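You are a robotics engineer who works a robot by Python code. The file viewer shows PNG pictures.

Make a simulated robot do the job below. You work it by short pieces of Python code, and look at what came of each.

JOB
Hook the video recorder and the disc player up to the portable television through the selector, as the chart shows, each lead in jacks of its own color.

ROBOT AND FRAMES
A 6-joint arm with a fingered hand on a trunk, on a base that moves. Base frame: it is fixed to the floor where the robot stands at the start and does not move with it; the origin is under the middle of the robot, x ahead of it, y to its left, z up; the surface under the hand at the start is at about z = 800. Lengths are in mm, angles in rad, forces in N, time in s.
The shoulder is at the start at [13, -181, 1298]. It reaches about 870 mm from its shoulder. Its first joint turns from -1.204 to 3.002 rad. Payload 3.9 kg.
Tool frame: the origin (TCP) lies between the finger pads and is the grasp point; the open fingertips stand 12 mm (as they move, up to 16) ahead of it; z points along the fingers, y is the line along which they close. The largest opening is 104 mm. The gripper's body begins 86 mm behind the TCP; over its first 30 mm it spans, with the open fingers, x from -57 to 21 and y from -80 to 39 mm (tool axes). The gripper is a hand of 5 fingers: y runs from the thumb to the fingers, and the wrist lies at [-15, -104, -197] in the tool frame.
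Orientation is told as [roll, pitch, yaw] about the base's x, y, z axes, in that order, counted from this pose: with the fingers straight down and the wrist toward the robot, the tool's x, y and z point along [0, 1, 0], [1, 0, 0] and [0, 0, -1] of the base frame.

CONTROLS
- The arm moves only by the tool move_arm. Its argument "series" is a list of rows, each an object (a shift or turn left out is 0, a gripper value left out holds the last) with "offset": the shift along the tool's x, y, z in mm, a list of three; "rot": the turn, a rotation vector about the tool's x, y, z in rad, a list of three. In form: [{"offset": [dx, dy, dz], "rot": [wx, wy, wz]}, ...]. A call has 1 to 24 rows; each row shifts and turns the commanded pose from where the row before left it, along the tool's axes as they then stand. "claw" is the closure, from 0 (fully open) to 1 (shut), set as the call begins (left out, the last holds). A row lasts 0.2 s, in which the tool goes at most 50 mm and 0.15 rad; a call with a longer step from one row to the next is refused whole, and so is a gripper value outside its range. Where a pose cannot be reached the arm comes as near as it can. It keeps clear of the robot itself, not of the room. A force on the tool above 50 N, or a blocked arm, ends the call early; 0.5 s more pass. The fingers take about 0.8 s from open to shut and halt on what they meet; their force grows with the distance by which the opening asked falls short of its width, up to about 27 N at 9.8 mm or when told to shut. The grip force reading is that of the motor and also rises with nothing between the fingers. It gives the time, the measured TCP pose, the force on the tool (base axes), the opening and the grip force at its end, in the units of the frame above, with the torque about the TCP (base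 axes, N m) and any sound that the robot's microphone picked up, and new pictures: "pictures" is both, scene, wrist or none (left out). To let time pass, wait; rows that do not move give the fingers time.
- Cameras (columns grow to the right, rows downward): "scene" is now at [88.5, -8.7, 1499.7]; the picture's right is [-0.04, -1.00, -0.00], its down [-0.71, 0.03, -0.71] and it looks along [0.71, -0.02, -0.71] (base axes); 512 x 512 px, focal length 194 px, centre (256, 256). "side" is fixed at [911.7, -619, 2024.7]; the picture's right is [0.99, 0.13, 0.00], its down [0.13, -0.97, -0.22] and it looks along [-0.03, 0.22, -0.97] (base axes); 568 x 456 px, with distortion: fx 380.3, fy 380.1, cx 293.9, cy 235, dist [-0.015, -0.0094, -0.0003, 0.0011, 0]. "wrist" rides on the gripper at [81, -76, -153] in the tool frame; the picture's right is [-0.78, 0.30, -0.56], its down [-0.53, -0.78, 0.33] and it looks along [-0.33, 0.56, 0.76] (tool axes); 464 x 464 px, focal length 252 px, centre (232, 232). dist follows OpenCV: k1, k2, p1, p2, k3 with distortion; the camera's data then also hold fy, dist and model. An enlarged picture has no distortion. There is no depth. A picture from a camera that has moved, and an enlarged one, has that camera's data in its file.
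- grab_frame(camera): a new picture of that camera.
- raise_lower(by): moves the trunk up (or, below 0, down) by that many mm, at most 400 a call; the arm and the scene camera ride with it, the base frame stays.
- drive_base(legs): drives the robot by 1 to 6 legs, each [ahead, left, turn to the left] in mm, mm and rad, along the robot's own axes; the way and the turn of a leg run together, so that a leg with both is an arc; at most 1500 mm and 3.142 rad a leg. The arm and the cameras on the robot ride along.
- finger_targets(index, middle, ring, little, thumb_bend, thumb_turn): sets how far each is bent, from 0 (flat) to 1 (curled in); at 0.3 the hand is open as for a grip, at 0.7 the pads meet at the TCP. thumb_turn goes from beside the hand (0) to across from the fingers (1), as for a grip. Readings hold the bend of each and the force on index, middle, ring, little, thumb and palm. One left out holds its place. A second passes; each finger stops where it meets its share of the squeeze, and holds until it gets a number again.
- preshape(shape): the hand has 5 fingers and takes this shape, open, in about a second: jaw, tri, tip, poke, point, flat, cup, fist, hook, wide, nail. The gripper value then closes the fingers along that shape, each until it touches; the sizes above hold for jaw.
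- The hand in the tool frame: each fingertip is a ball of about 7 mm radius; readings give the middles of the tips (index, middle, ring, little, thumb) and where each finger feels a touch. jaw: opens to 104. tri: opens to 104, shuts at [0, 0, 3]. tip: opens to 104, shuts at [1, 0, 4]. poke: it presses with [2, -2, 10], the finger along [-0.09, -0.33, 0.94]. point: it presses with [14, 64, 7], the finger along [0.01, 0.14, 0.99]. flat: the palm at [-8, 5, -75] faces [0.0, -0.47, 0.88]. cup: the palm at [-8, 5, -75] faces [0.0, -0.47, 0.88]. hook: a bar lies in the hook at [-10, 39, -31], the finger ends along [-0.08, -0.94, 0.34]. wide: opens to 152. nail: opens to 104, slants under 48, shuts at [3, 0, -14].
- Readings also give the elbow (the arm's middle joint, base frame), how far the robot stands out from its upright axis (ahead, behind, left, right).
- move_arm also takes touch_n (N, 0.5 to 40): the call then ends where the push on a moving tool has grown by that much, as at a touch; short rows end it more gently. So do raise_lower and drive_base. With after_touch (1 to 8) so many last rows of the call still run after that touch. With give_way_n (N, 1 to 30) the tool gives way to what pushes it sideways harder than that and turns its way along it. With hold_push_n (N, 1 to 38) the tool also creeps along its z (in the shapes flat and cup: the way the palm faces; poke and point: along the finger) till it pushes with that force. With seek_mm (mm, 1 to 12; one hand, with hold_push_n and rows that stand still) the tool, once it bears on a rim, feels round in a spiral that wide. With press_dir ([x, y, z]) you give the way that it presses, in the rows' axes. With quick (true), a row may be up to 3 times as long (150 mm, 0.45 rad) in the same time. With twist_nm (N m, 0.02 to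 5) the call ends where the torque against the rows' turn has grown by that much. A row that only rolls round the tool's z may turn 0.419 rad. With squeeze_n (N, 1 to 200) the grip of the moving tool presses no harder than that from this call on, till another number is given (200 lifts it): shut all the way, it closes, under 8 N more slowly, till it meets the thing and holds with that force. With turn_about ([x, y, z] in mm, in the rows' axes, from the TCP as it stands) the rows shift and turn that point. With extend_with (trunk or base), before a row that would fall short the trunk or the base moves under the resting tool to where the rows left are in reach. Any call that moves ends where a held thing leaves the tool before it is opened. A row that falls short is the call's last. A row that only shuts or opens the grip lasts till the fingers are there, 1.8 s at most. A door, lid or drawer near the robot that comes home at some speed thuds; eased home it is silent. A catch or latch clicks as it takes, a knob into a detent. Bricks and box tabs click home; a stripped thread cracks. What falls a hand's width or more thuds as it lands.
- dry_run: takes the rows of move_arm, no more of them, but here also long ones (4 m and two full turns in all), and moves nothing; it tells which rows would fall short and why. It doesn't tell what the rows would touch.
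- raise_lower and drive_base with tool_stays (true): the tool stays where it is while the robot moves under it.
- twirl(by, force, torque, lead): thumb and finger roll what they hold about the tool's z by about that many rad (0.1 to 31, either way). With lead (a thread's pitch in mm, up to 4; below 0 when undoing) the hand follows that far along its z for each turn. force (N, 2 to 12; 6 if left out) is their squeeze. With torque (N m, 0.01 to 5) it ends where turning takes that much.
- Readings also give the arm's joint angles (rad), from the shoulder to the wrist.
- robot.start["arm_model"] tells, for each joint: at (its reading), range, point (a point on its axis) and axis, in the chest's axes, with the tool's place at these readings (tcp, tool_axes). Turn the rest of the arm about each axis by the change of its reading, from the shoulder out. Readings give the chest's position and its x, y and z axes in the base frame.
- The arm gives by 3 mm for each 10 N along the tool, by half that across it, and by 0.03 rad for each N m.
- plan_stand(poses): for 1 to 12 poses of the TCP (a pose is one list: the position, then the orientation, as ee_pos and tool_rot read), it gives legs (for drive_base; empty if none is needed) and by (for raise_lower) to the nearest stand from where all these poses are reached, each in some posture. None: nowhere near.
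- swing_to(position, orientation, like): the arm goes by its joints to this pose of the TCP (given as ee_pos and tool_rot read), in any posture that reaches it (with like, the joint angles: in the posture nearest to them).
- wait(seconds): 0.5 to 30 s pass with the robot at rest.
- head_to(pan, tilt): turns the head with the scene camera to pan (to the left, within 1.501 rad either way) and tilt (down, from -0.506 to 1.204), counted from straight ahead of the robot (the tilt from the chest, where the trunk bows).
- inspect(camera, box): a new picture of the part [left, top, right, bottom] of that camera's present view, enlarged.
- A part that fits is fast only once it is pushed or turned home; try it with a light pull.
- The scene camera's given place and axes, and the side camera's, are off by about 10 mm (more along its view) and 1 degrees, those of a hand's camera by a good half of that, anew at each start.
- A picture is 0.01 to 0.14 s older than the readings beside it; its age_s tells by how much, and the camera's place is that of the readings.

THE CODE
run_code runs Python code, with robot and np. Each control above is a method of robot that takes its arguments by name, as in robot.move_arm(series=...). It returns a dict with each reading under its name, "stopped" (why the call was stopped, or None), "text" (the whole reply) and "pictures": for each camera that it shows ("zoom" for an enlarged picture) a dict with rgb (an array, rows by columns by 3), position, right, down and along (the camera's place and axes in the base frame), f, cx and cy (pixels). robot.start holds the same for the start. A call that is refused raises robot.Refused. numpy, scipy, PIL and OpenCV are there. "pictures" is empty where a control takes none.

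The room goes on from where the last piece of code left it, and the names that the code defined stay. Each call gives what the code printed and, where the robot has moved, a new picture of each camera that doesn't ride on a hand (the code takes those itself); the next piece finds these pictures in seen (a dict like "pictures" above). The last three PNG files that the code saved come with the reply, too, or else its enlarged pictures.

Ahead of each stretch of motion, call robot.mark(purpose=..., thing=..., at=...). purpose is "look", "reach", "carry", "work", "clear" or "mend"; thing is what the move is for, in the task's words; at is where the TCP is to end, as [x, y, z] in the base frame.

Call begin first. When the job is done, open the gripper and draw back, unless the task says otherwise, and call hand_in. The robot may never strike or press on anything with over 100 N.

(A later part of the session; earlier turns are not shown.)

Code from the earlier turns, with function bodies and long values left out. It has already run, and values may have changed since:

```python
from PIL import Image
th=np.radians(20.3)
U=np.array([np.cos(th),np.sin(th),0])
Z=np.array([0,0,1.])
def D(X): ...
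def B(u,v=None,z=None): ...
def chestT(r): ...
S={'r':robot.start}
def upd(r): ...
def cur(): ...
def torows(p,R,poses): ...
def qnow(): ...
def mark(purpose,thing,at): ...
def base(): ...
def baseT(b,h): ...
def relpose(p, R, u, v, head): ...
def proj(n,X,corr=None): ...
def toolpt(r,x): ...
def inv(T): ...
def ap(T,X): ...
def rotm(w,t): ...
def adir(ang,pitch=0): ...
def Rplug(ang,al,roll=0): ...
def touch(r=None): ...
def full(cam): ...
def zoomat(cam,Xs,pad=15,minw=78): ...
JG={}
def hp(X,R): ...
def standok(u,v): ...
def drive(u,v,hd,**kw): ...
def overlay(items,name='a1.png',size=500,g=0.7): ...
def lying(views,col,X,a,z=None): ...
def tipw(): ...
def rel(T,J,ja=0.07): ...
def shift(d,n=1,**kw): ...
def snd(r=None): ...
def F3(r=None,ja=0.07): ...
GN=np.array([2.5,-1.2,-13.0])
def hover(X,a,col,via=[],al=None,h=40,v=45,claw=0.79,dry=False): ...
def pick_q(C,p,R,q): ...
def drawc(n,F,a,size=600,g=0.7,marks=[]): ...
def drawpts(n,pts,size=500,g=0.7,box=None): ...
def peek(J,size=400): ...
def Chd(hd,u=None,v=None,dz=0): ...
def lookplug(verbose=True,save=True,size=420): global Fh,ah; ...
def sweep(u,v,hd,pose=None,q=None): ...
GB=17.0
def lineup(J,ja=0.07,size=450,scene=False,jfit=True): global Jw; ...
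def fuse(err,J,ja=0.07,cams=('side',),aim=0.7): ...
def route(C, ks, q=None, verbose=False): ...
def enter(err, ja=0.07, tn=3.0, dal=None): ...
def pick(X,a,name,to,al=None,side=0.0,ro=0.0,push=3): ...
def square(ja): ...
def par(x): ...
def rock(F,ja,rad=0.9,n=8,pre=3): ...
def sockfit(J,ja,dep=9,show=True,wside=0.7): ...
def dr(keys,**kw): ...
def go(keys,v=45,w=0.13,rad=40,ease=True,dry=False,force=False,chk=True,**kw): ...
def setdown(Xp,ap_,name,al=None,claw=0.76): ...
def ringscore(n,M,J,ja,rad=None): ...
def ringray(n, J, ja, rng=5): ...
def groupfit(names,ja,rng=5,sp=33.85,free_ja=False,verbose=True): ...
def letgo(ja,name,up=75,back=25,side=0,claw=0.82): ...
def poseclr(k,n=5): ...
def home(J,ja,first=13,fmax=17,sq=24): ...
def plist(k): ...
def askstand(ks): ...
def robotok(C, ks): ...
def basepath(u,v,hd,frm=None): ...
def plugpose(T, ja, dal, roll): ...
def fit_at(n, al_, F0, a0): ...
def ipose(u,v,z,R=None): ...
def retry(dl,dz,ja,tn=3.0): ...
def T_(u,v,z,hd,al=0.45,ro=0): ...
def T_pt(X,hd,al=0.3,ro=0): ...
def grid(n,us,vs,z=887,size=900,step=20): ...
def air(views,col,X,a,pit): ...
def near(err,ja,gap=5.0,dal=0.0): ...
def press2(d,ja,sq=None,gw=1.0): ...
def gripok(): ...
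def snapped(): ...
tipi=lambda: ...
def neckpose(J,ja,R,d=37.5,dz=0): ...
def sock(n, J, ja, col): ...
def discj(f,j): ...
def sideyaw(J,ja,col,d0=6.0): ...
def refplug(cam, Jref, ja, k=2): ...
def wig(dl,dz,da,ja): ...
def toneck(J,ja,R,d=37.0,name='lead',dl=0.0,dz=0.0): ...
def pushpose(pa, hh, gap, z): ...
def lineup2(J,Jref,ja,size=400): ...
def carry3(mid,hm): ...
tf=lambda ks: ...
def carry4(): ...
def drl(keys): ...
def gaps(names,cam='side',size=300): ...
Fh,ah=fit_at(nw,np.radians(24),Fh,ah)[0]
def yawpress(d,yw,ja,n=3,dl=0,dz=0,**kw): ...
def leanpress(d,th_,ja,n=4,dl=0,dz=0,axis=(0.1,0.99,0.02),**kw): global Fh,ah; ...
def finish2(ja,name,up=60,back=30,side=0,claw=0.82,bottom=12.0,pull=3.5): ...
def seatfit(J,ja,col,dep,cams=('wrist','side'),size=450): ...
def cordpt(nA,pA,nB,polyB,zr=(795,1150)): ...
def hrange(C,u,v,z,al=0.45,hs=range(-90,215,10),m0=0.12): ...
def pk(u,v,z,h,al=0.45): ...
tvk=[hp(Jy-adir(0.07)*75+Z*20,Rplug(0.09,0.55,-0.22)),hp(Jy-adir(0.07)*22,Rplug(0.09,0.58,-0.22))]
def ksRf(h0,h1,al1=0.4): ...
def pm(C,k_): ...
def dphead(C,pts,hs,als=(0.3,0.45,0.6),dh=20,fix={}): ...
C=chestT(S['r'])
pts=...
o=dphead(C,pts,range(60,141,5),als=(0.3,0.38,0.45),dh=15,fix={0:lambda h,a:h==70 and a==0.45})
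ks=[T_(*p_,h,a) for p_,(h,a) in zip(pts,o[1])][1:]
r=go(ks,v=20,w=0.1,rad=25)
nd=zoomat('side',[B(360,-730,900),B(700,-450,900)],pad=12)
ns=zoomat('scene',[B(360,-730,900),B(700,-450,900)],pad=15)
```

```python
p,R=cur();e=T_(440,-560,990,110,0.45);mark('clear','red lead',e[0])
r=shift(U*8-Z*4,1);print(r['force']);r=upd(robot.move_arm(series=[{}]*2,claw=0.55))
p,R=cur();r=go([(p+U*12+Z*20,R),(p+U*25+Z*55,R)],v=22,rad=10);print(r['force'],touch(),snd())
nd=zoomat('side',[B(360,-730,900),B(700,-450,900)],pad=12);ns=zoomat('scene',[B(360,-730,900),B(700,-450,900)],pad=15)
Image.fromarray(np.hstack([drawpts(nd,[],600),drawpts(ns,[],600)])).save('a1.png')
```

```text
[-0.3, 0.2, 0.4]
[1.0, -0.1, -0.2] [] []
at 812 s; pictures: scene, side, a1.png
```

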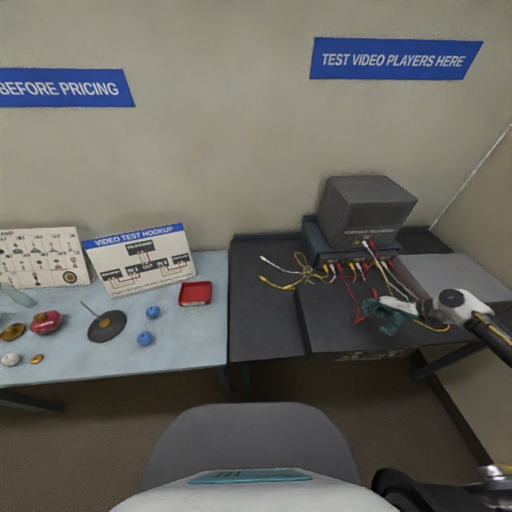

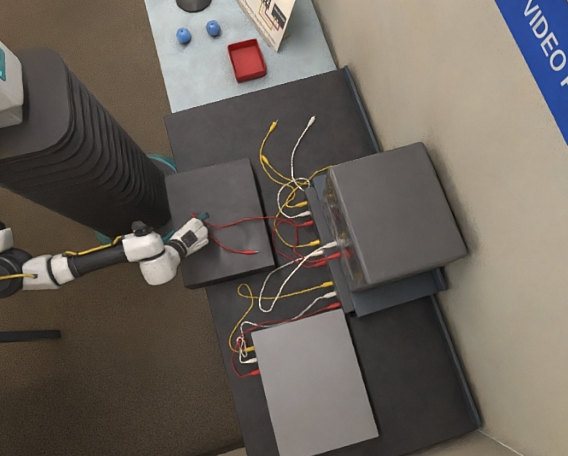

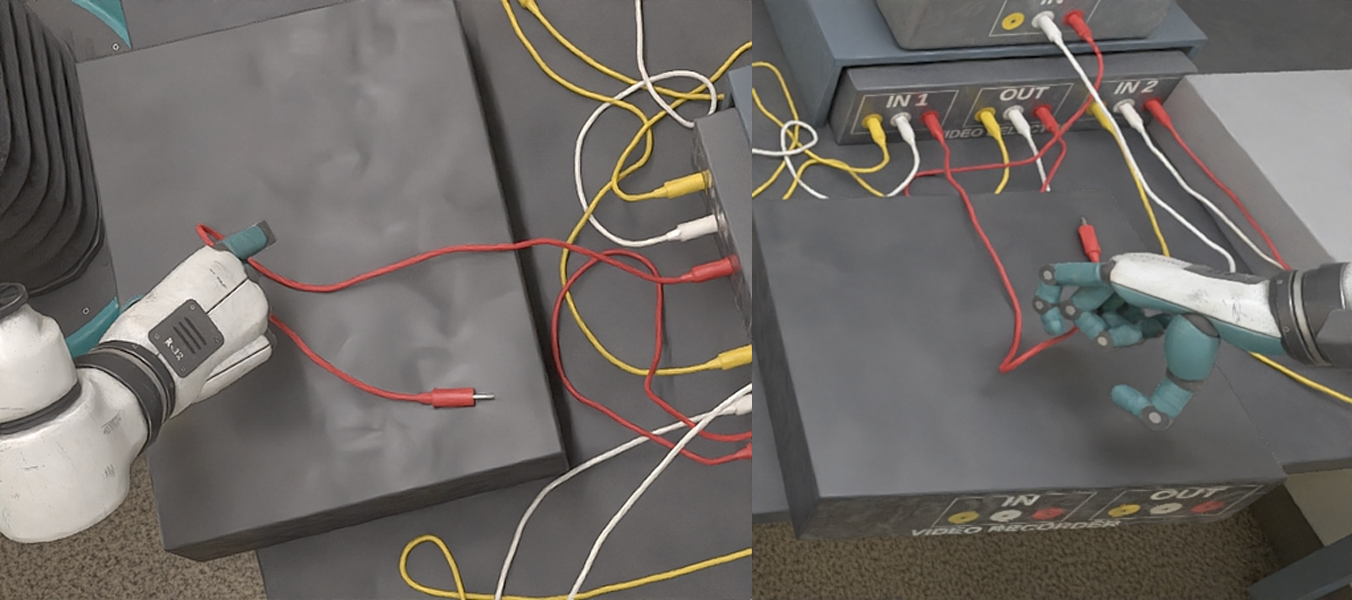

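```python
nd=zoomat('side',[B(718,-235,806),B(855,-244,806),B(668,-350,806)],pad=8)
Xya,aya,s=lying([nd],'y',B(718,-235,806.2),np.radians(48));Xwa,awa,s2=lying([nd],'w',B(855,-244,806.2),np.radians(48));Xyb,ayb,s3=lying([nd],'y',B(670,-355,806.2),np.radians(111))
print(D(Xya).round(1),np.degrees(aya).round(),D(Xwa).round(1),np.degrees(awa).round(),D(Xyb).round(1),np.degrees(ayb).round())
overlay([(nd,[(X_+GB*adir(a_),adir(a_)) for X_,a_ in ((Xya,aya),(Xwa,awa),(Xyb,ayb))],[])],size=700)
stB=(65,-245,0.58)
kpre=relpose(*T_(640,-260,1000,50,0.5),*stB);print(D(kpre[0]).round(),standok(*stB[:2]),basepath(*stB))
ks=[T_(430,-570,1030,112,0.45),kpre];go(ks,dry=True)
```

```text
[ 720.5 -233.7  806.2] 47.0 [ 856.5 -242.4  806.2] 47.0 [ 669.3 -350.6  806.2] 110.0
[ 515. -500.  987.] True (312, 294)
  robot: would fall short: row 7, 9, 10, 11, 12, 13, 14 (row 7: joint 4 at its end (1 is at the shoulder); short by 8.0 mm and 0.14 rad; another posture of the arm reaches the las
 row 5 err 1.7 [ 459. -544. 1007.]
 row 6 err 3.1 [ 465. -539. 1005.]
 row 7 err 6.7 [ 472. -534. 1002.]
 row 8 err 14.8 [ 479. -528. 1000.]
 row 9 err 26.9 [ 485. -523.  998.]
 row 10 err 41.6 [ 492. -518.  995.]
 row 11 err 58.0 [ 499. -513.  993.]
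 row 12 err 75.3 [ 505. -508.  991.]
 row 13 err 93.2 [ 512. -503.  988.]
 row 14 err 101.4 [ 515. -500.  987.]
n 15 err 101.4 margin 0.03 maxdq 0.56 end [-1.12  2.5   0.    1.96  2.83  0.75  0.87] | clear []
  min cone 0.02
at 812 s; pictures: scene, side, a1.png
```

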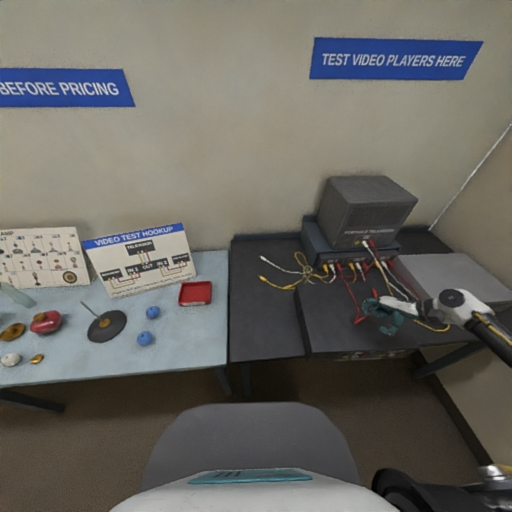

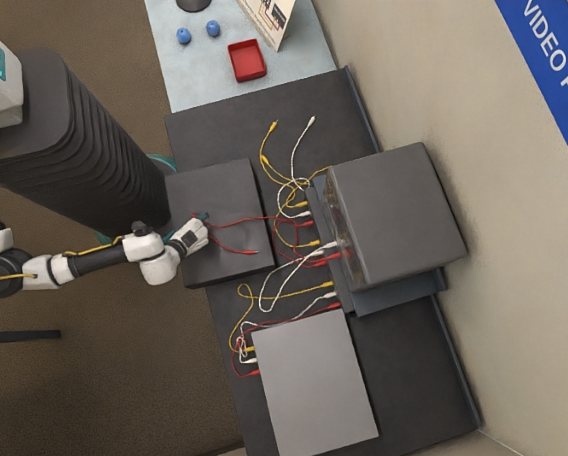

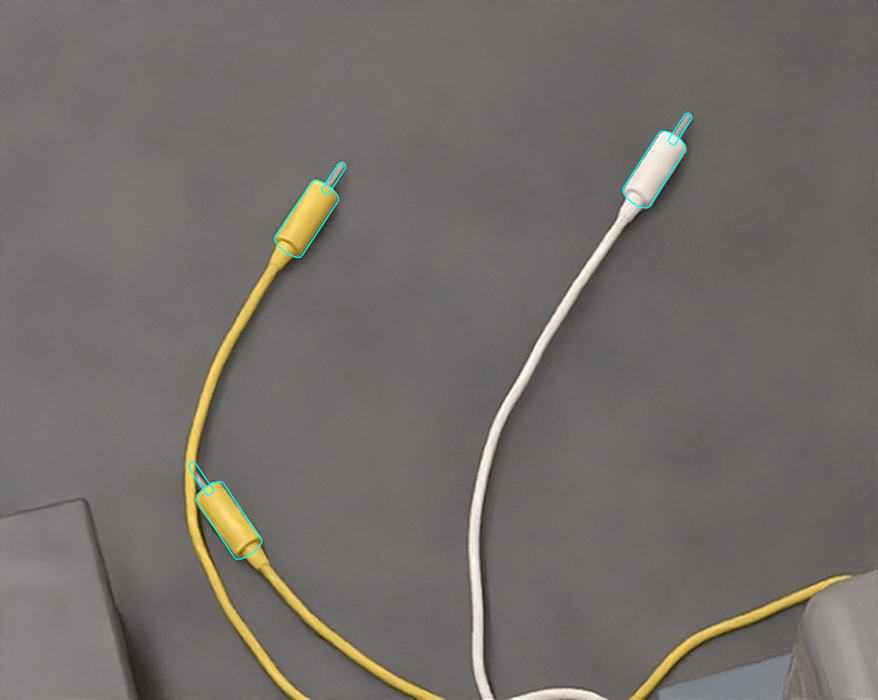

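```python
k0=T_(440,-560,1015,112,0.45);print(dr([k0]))
b,h=base();M=baseT(B(stB[0],stB[1],0),th+stB[2])@inv(baseT(b,h));k1=(ap(M,k0[0]),M[:3,:3]@k0[1]);print(D(k1[0]).round())
C=Chd(stB[2],stB[0],stB[1],0);q_=pick_q(chestT(S['r']),*k0,qnow());print(sweep(*stB,pose=k0,q=q_))
ALT=0.5
print(route(C,[k1,T_(700,-265,950,85,0.5),hp(Xya+Z*75,Rplug(aya,ALT)),hp(Xya,Rplug(aya,ALT))],q_))
Jy=JG['tvY'];kt=hp(Jy-adir(0.07)*75+Z*10,Rplug(0.09,0.55,-0.22))
print(route(C,[hp(Xya,Rplug(aya,ALT)),hp(Xya+Z*90,Rplug(aya,ALT)),T_(680,-400,1010,35,0.5,-0.1),T_(690,-600,1000,12,0.53,-0.2),kt,tvk[1]]))
```

```text
ok
[ 611. -346. 1002.]
(118, ('curl', 'rec'), np.float64(0.0))
(0, np.float64(0.49), np.float64(0.25), ('fore', 'desk'), 72)
(0, np.float64(0.49), np.float64(0.22), ('cam', 'tv'), 16)
at 812 s; pictures: scene, side
```

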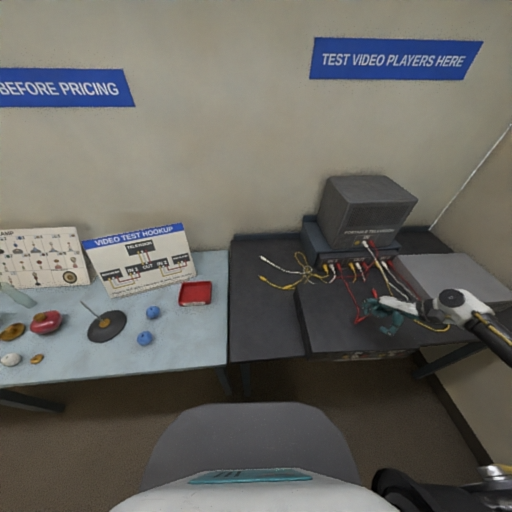

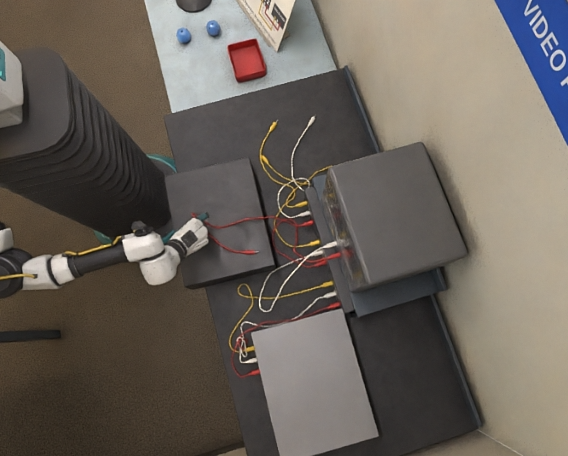

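```python
mark('reach','yellow lead',Xya)
r=go([k0],v=35,claw=0.79)
r=drive(*stB)
Xya,aya=hover(Xya,aya,'y',via=[T_(700,-265,950,85,0.5)],al=ALT,h=38)
```

```text
base [  63. -246.] 0.573 None
plug [ 721.4 -231.7  806.2] 47.1 shift [2.  0.7 0. ] score 256
at 819 s; pictures: scene, side, a1.png
```

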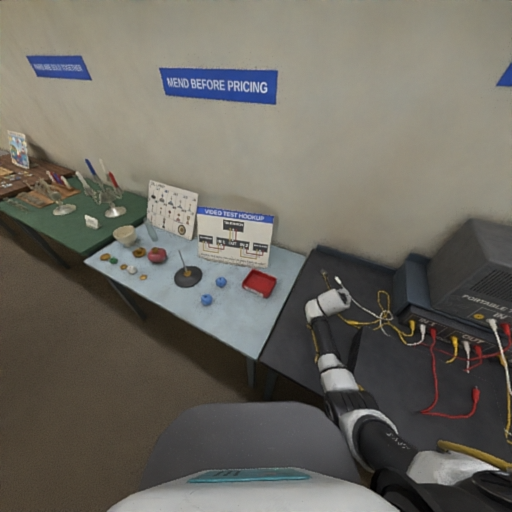

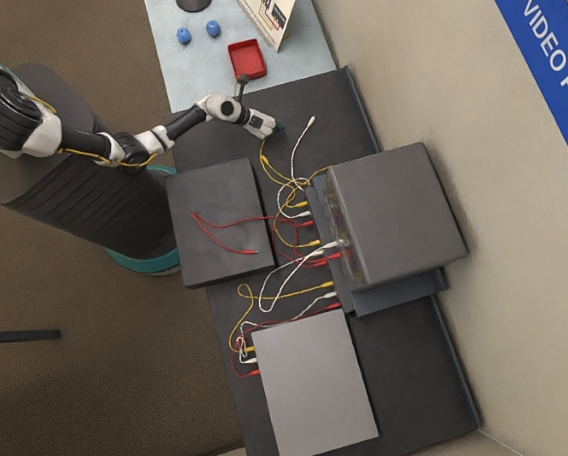

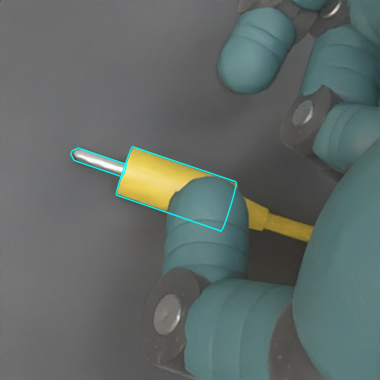

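```python
J=JG['tvY'];ja=0.07;to=J-adir(ja)*45
ok=pick(Xya-adir(aya)*1.5,aya+np.radians(2),'yellow lead',to,al=ALT);print(ok)
```

```text
down G [ 719.  -232.2  808.3] [-0.4  1.5  2.1] [-0.1, 0.6, -0.4] []
shut G [ 718.1 -231.9  806.8] gap 6.3 [8.4, 0.0, 0.0, 0.1, 6.8, 0.0] ['touch: [[2.0, 5.5, -12.1], -, -, -, [1.6, -7.7, -13.8]]'] [0.0, -0.1, 4.3]
lifted [10.9, 0.0, 0.0, 0.0, 10.8, 0.1] ['touch: [[3.6, 3.4, -11.8], -, -, -, [3.7, -7.9, -13.2]]']
held [21.5]: ahead 18.4 off [-1.4 -0.2  3.1] al 24.1 yaw -5.0
True
at 824 s; pictures: scene, side, a1.png
```

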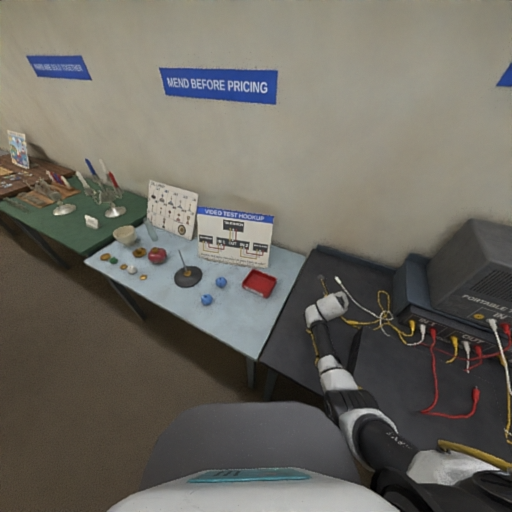

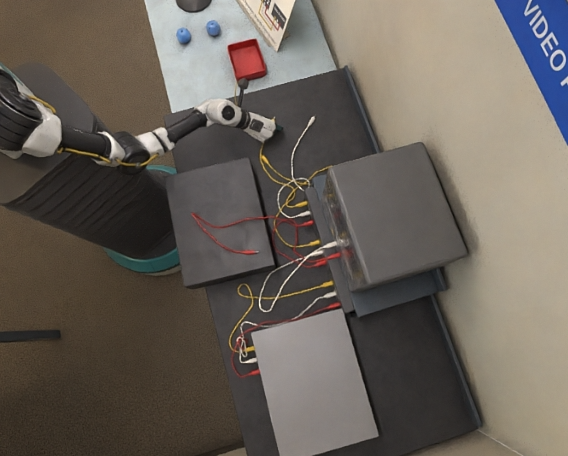

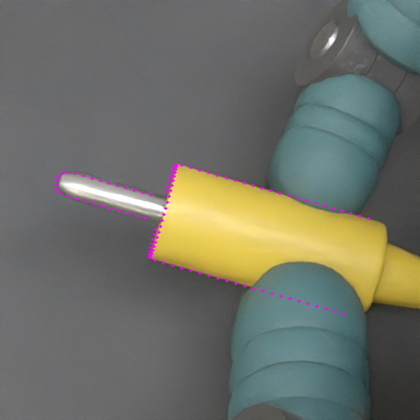

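```python
k=plugpose(J-adir(ja)*45+Z*10,ja+0.03,0.10,-0.22)
ks=[T_(728,-255,930,45,0.5),T_(720,-400,1035,33,0.5,-0.08),T_(715,-570,1025,14,0.52,-0.18),k]
mark('carry','yellow lead',k[0]);go(ks,dry=True)
r=go(ks,v=30,w=0.12,rad=50);print(r['finger forces'],r['force'],snd())
nw=lookplug(save=False);print(rel(tipw(),J,ja).round(1),rel(cur()[1]@ah,0,ja).round(2))
n=full('wrist');Image.fromarray(np.hstack([drawc(nw,cur()[0]+cur()[1]@Fh,cur()[1]@ah,600),drawpts(n,proj(n,[J,tipw()]),600)])).save('a1.png')
ns=zoomat('scene',[B(600,-730,900),B(760,-300,806),B(800,-700,1000)],pad=10);Image.fromarray(drawpts(ns,[],700)).save('a2.png')
```

```text
robot: ok
n 15 err 0 margin 0.5 maxdq 0.17 end [-0.06  0.88  0.    1.26 -0.12 -1.3   2.32] | clear []
  min cone 0.29
[9.5, 0.0, 0.1, 0.0, 9.9, 0.1] [-0.4, -0.2, -0.8] []
held [24.9]: ahead 18.8 off [-1.2 -0.5  3.2] al 20.7 yaw 0.5
[-48.4  -2.    8.8] [ 0.99 -0.06  0.16]
at 829 s; pictures: scene, side, a1.png, a2.png
```

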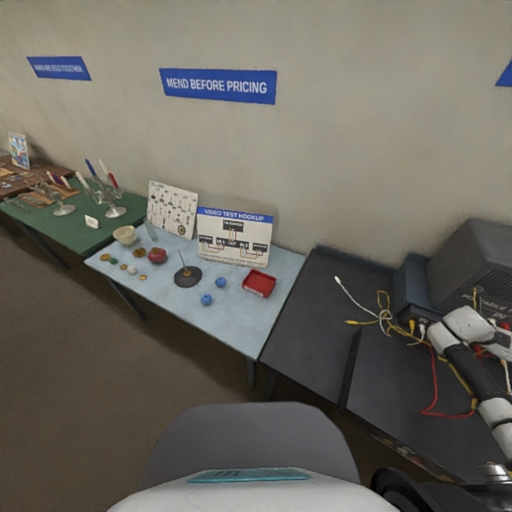

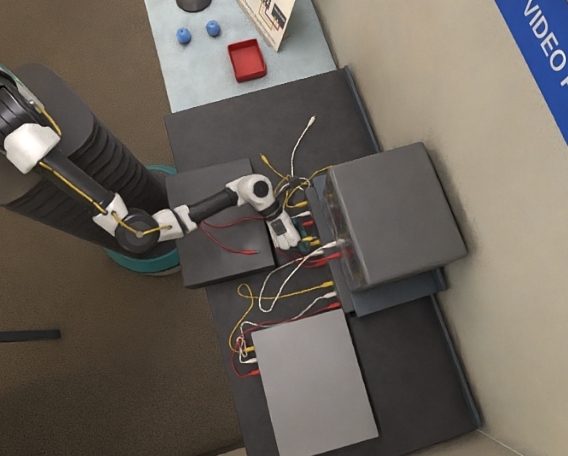

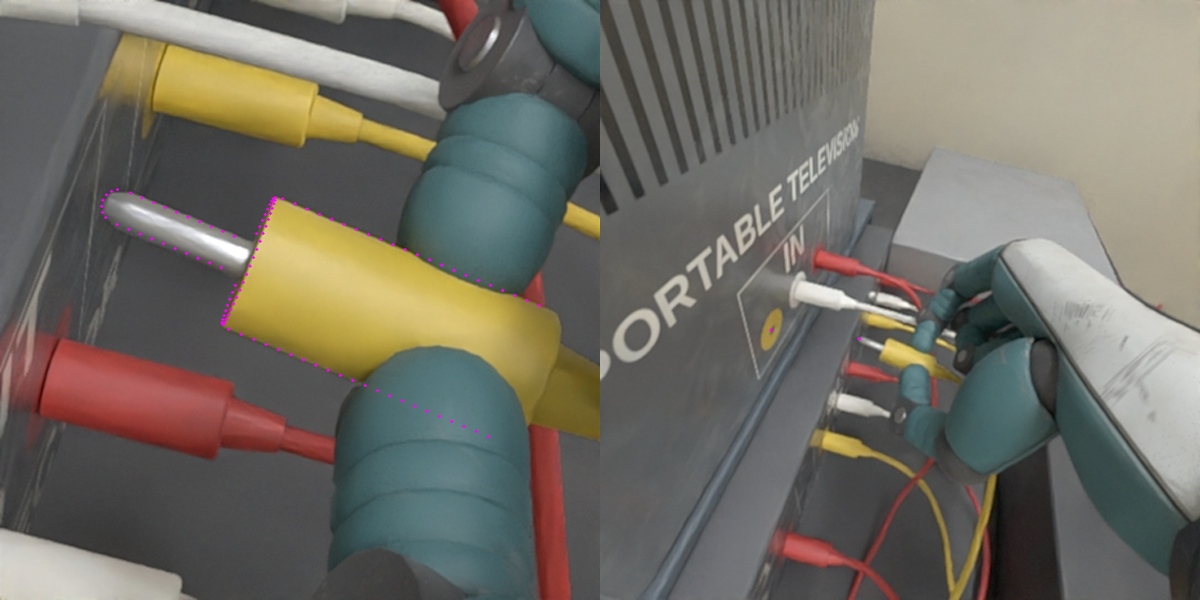

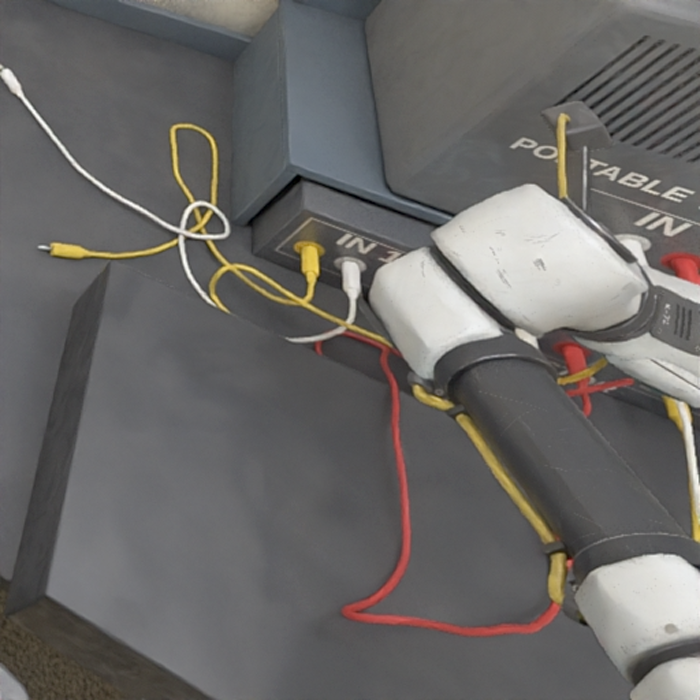

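```python
k=plugpose(J-adir(ja)*10+Z*1.0,ja-0.01,0.17,-0.22);print(poseclr(k))
mark('carry','yellow lead',k[0])
r=go([k],v=15,w=0.1,force=True);print(r['force'],touch())
err=lineup(J,ja,scene=True,size=380);e2=fuse(err,J,ja)
```

```text
(np.float64(0.69), [('plug-tv', 8), ('cam-tv', 22), ('thumb-tv', 35), ('plug-riser', 36), ('index-tv', 38)])
[0.1, 0.5, -0.1] ['touch: [[4.3, 3.7, -11.6], -, -, -, [2.7, -8.3, -13.5]]']
held [19.6]: ahead 18.3 off [-1.1 -1.7  3.1] al 20.3 yaw 3.4
jack by wrist [-0.   0.3  0. ] tip rel [-7.4 -0.9  3.5] axis [ 0.98 -0.06  0.18] [9.4, 0.1, 0.0, 0.0, 10.1, 0.0] ['touch: [[4.3, 3.7, -11.6], -, -, -, [2.7, -8.3, -13.5]]']
side normal [-0.98 -0.19] shifts [1.1 1.2 1.4] along -0.6 score 24.3
fused [-7.4 -1.6  2.7]
at 831 s; pictures: scene, side, a1.png
```

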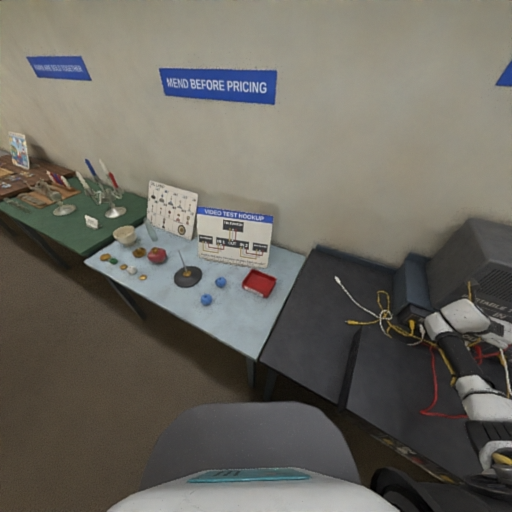

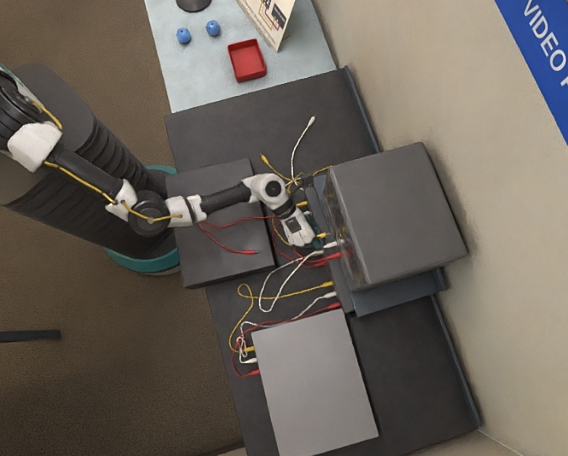

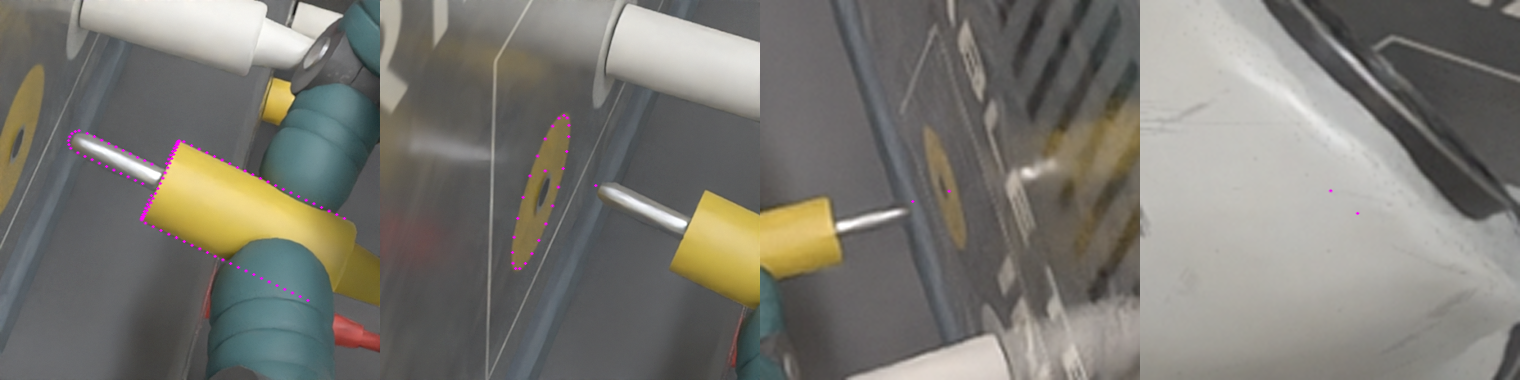

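```python
r=near(e2,ja,gap=4.5,dal=0.15);print(r['finger forces'])
err=lineup(J,ja,scene=False,size=450);e2=fuse(err,J,ja)
```

```text
[9.1, 0.0, 0.0, 0.0, 9.7, 0.0]
held [22.4]: ahead 17.5 off [-1.2 -2.2  3.1] al 21.2 yaw 0.2
jack by wrist [-0.4  0.1  0. ] tip rel [-5.2  1.2 -0.4] axis [0.99 0.06 0.13] [9.1, 0.0, 0.0, 0.0, 9.7, 0.0] ['touch: [[2.6, 3.3, -9.8], -, -, -, [3.1, -7.9, -12.7]]']
side normal [-0.98 -0.18] shifts [0.3 0.2 0.4] along -0.1 score 18.9
fused [-5.2  1.  -0.7]
at 832 s; pictures: scene, side, a1.png
```

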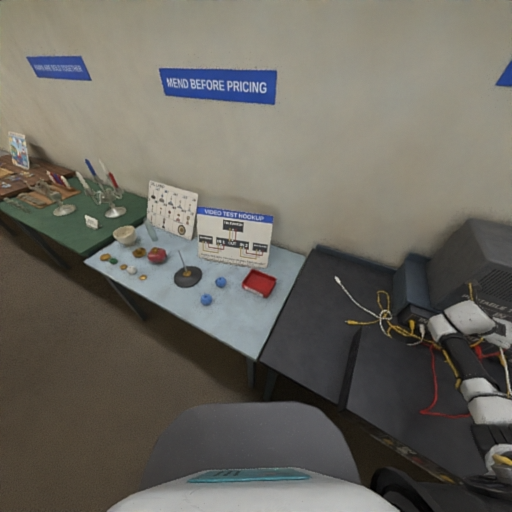

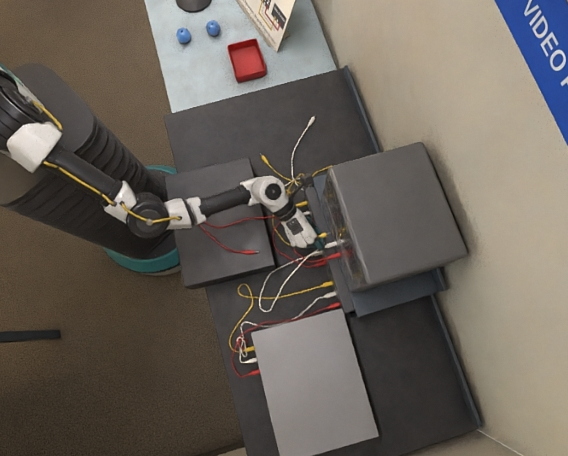

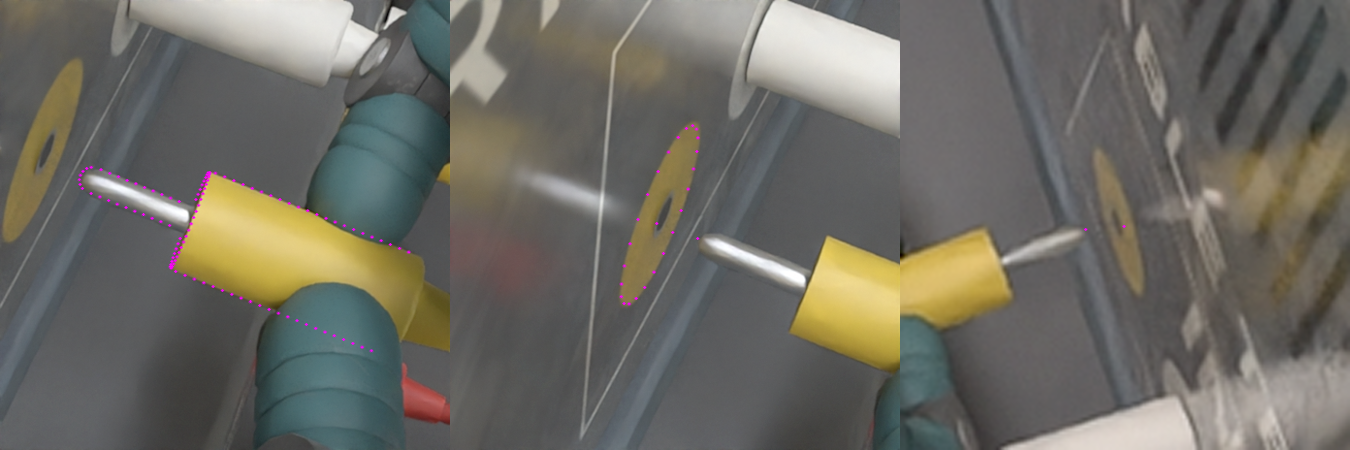

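```python
mark('work','yellow lead',cur()[0]+adir(ja)*19)
d=enter(e2,ja,3.0,None);print(poseclr(cur()),rel(toolpt(S['r'],GN),J,ja).round(1),touch());peek(J,500)
```

```text
enter: stopped True moved [6.4 1.1 1.1] depth 1.2 F [-0.6  0.8 -0.2] [13.7, 0.0, 0.0, 0.0, 12.8, 0.0] []
(np.float64(0.64), [('plug-tv', -2), ('cam-tv', 13), ('index-tv', 24), ('thumb-tv', 26), ('plug-riser', 32)]) [-30.8  -0.8   0.4] ['touch: [[2.7, 4.1, -11.4], -, -, -, [3.7, -7.7, -11.7]]']
at 834 s; pictures: scene, side, a1.png
```

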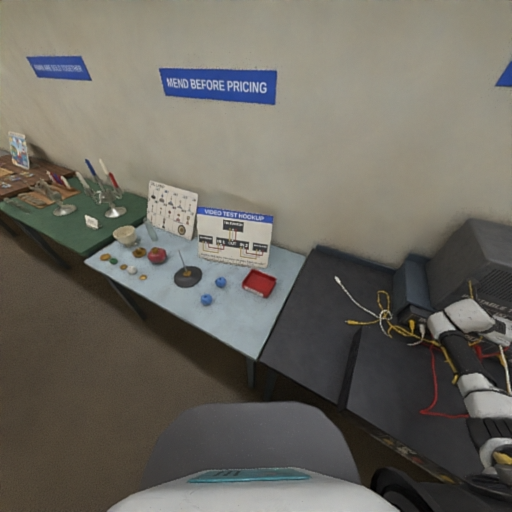

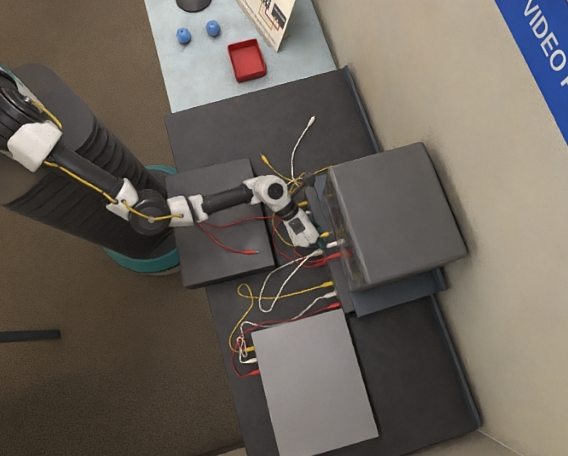

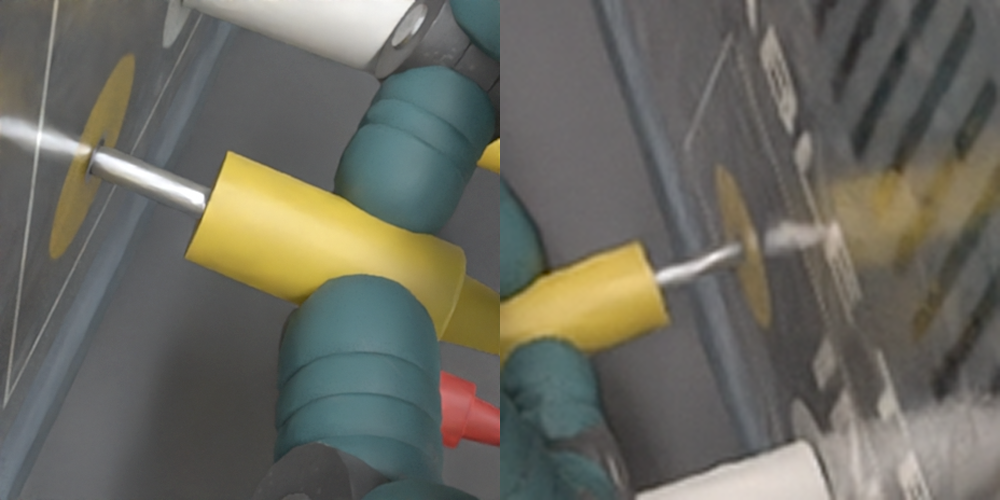

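```python
nw=lookplug(save=False);print(rel(tipw(),J,ja).round(1),rel(cur()[1]@ah,0,ja).round(3))
x=seatfit(J,ja,'y',1.2,size=600)
```

```text
held [22.7]: ahead 18.3 off [-1.1  0.3  3. ] al 20.7 yaw 0.8
[ 1.6 -0.3  1.9] [0.99 0.05 0.14]
depth 1.4 yaw 0.018 pitch 0.064 off -0.2 1.0 score 587
at 834 s; pictures: a1.png
```

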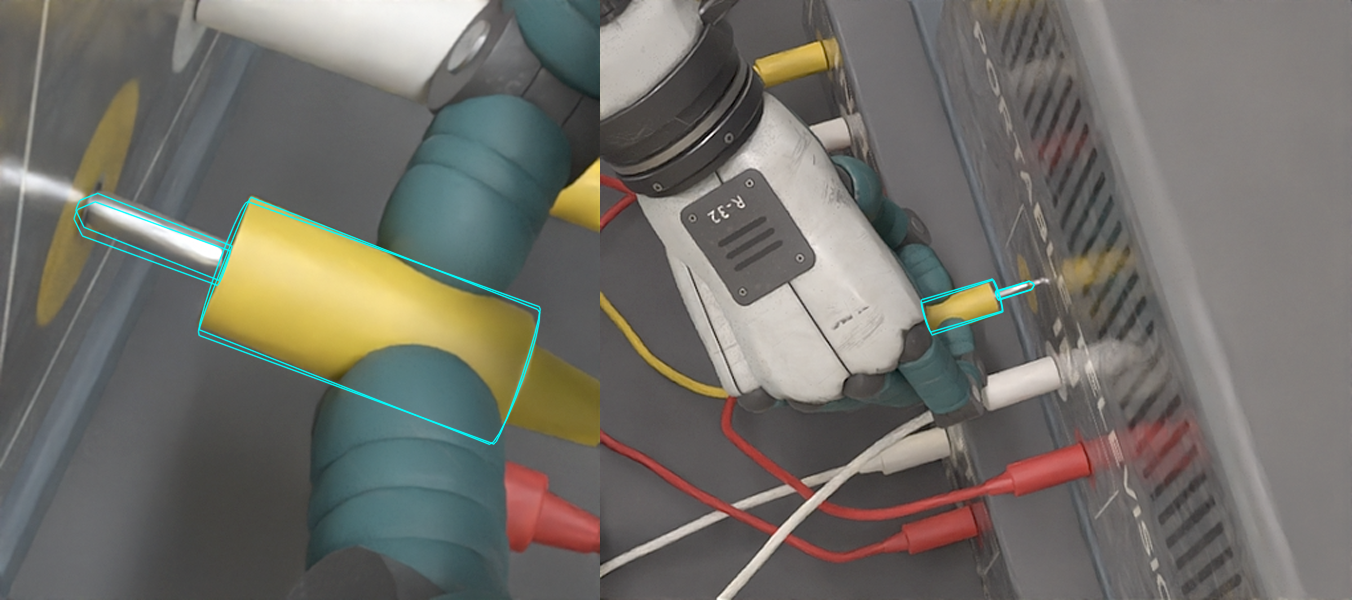

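```python
r=leanpress(2.5,0.0,ja,n=2,dl=0.2,dz=0.3);r=leanpress(2.0,0.02,ja,n=2,dl=0.5,dz=2.0);print(poseclr(cur()),rel(toolpt(S['r'],GN),J,ja).round(1),touch());peek(J,500)
```

```text
leanpress moved [ 0.7 -1.7  0.6] F [-4.9  1.6  0.7] [22.0, 0.0, 0.0, 0.0, 16.6, 0.1] [-0.05, -0.08, -0.13] []
leanpress moved [0.7 0.3 1. ] F [-6.1  2.4  0.1] [28.5, 0.0, 0.1, 0.0, 22.2, 0.0] [-0.07, -0.09, -0.12] []
(np.float64(0.64), [('plug-tv', -4), ('cam-tv', 14), ('index-tv', 23), ('thumb-tv', 24), ('plug-riser', 34)]) [-29.5  -2.2   2. ] ['touch: [[3.7, 4.6, -8.4], -, -, -, [3.9, -8.1, -11.6]]']
at 835 s; pictures: scene, side, a1.png
```

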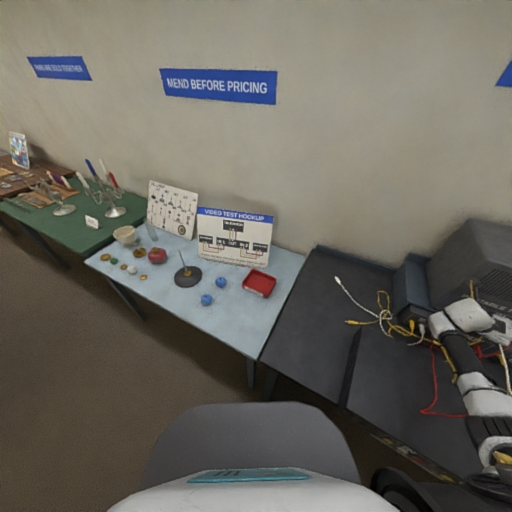

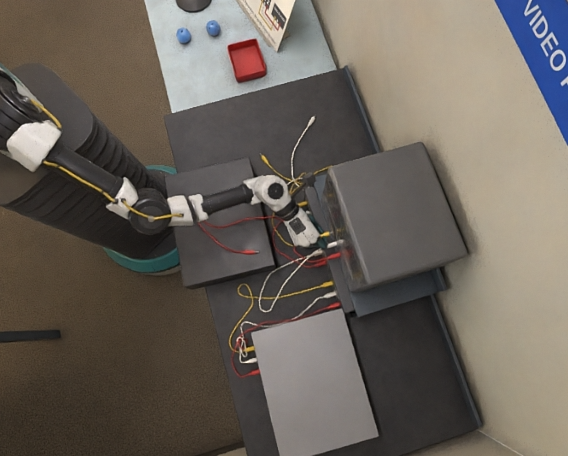

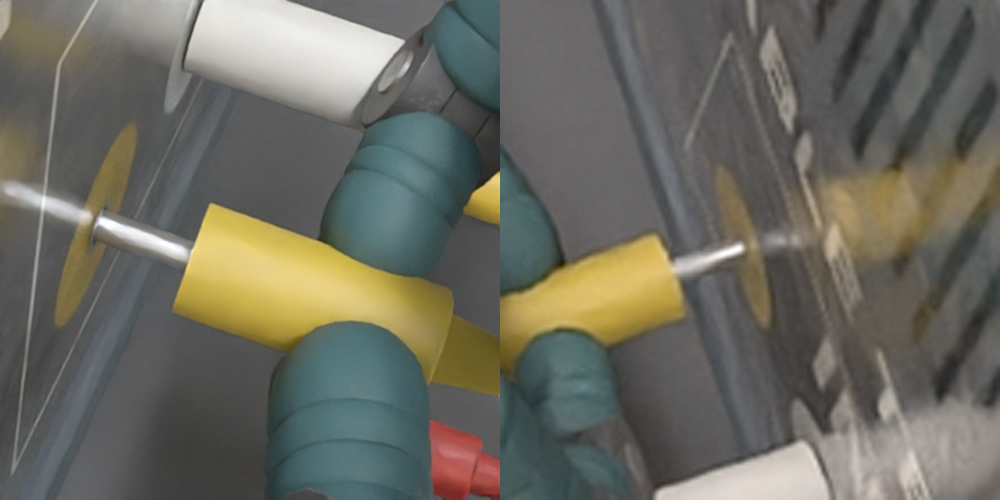

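```python
def rollpress(d,ro,ja,n=3,dl=0,dz=0,**kw):
    p0,R0_=cur();c=Fh-ah*((Fh-GN)@ah);c0=p0+R0_@c;poses=[]
    for i in range(1,n+1):
        R=rotm(adir(ja),ro*i/n)@R0_;poses.append((c0+(adir(ja)*d+adir(ja+np.pi/2)*dl+Z*dz)*i/n-R@c,R))
    r=upd(robot.move_arm(series=torows(p0,R0_,poses),**kw));print('rollpress moved',rel(toolpt(r,c),c0,ja).round(1),'F',F3(ja=ja),r['finger forces'],r['moment'],snd());return r
p,R=cur();c=toolpt(S['r'],GN);Q=rotm(adir(ja),-0.15);print(poseclr((c+Q@(p-c),Q@R)))
r=rollpress(-1.0,-0.15,ja,n=3,dl=0.5,dz=0.3);print(poseclr(cur()),rel(toolpt(S['r'],GN),J,ja).round(1),touch());peek(J,500)
```

```text
(np.float64(0.56), [('plug-tv', -4), ('cam-tv', 16), ('index-tv', 23), ('thumb-tv', 24), ('plug-riser', 34)])
rollpress moved [ 1.2 -1.4  1. ] F [-2.3  0.4 -1.1] [21.9, 0.0, 0.0, 0.0, 21.2, 0.0] [-0.03, 0.03, 0.0] []
(np.float64(0.55), [('plug-tv', -6), ('cam-tv', 15), ('index-tv', 22), ('thumb-tv', 23), ('plug-riser', 35)]) [-28.2  -3.2   2.8] ['touch: [[3.5, 4.5, -9.0], -, -, -, [3.6, -7.5, -10.9]]']
at 836 s; pictures: scene, side, a1.png
```

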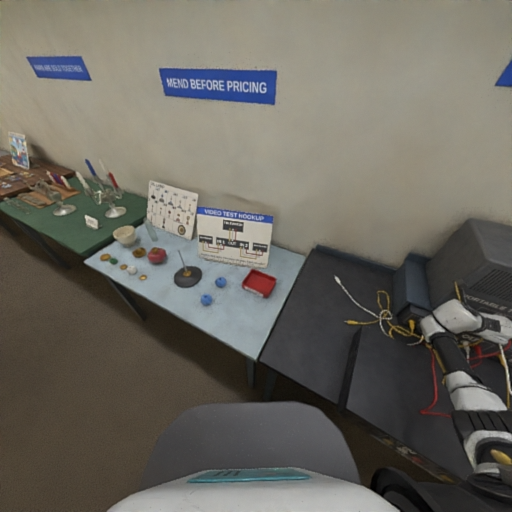

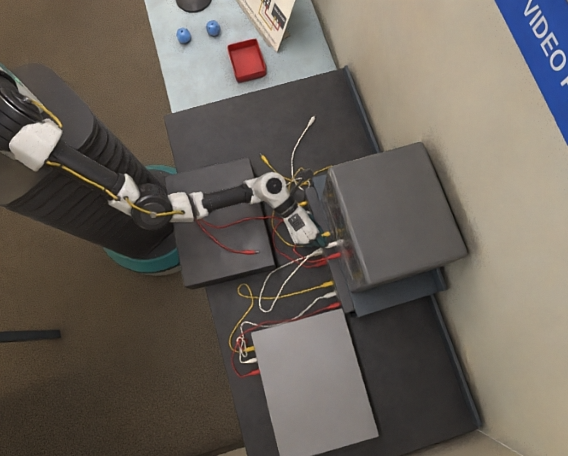

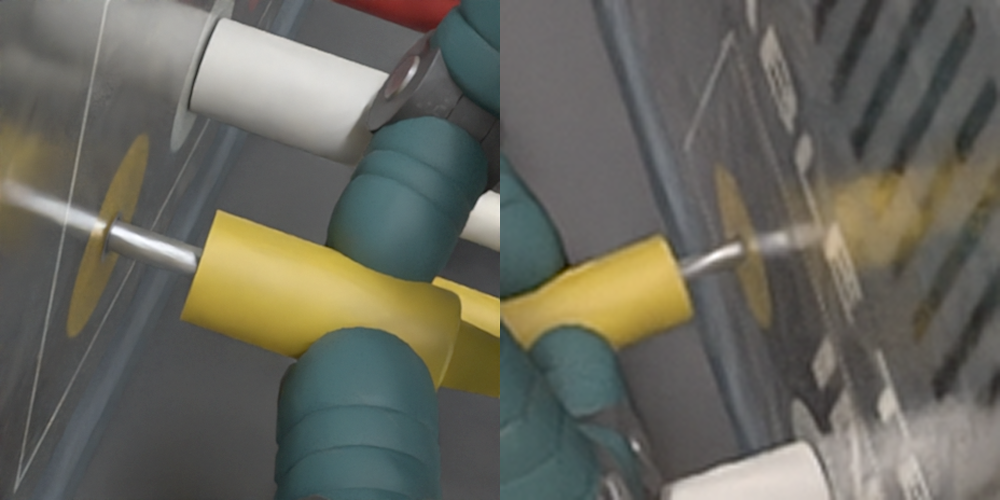

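```python
r=leanpress(4,0.035,ja,n=4,dl=2.4,dz=0.6);print(poseclr(cur()),rel(toolpt(S['r'],GN),J,ja).round(1),touch());peek(J,500)
```

```text
leanpress moved [ 2.8  3.  -0. ] F [-4.2 -2.4 -1.3] [23.1, 0.1, 0.0, 0.0, 21.0, 0.1] [0.06, -0.01, -0.04] []
(np.float64(0.57), [('plug-tv', -8), ('cam-tv', 19), ('index-tv', 20), ('thumb-tv', 21), ('curl-tv', 33)]) [-25.6  -0.2   2.7] ['touch: [[4.2, 4.7, -11.1], -, -, -, [3.0, -7.2, -12.0]]']
at 837 s; pictures: scene, side, a1.png
```

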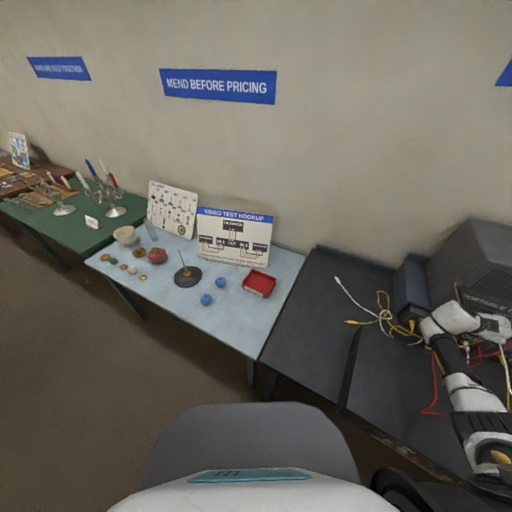

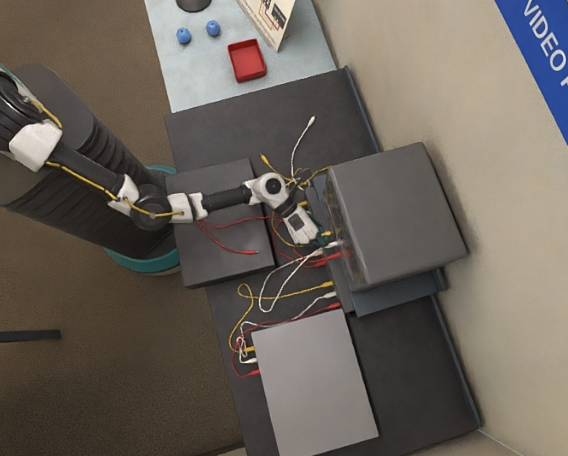

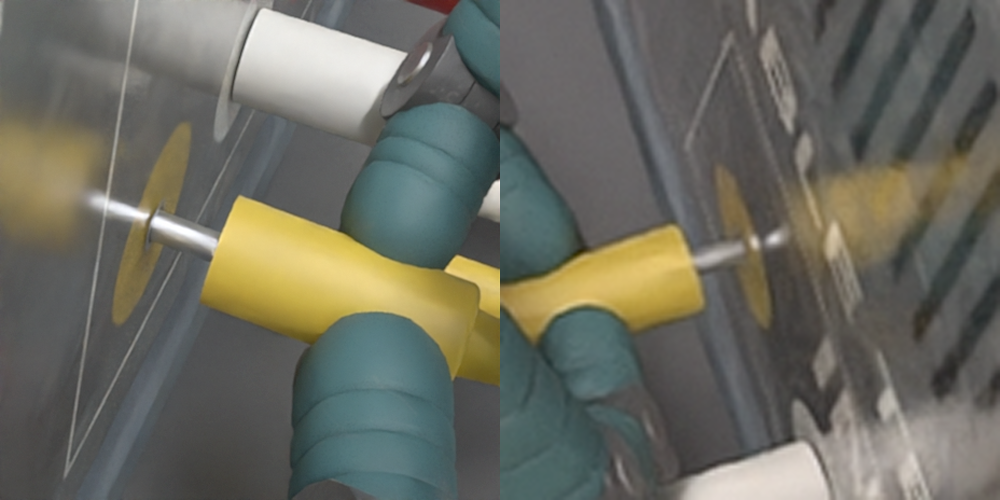

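```python
r=leanpress(5.5,-0.025,ja,n=4,dl=-0.9,dz=0.2);print(poseclr(cur()),rel(toolpt(S['r'],GN),J,ja).round(1),touch());peek(J,500)
```

```text
leanpress moved [ 2.2 -0.   0.1] F [-11.9   0.4   0. ] [23.8, 0.1, 0.0, 0.0, 23.8, 0.0] [0.04, -0.08, -0.01] []
(np.float64(0.51), [('plug-tv', -11), ('cam-tv', 14), ('index-tv', 17), ('thumb-tv', 18), ('curl-tv', 31)]) [-23.3  -0.2   2.9] ['touch: [[3.0, 4.4, -10.8], -, -, -, [3.5, -8.2, -12.9]]']
at 838 s; pictures: scene, side, a1.png
```

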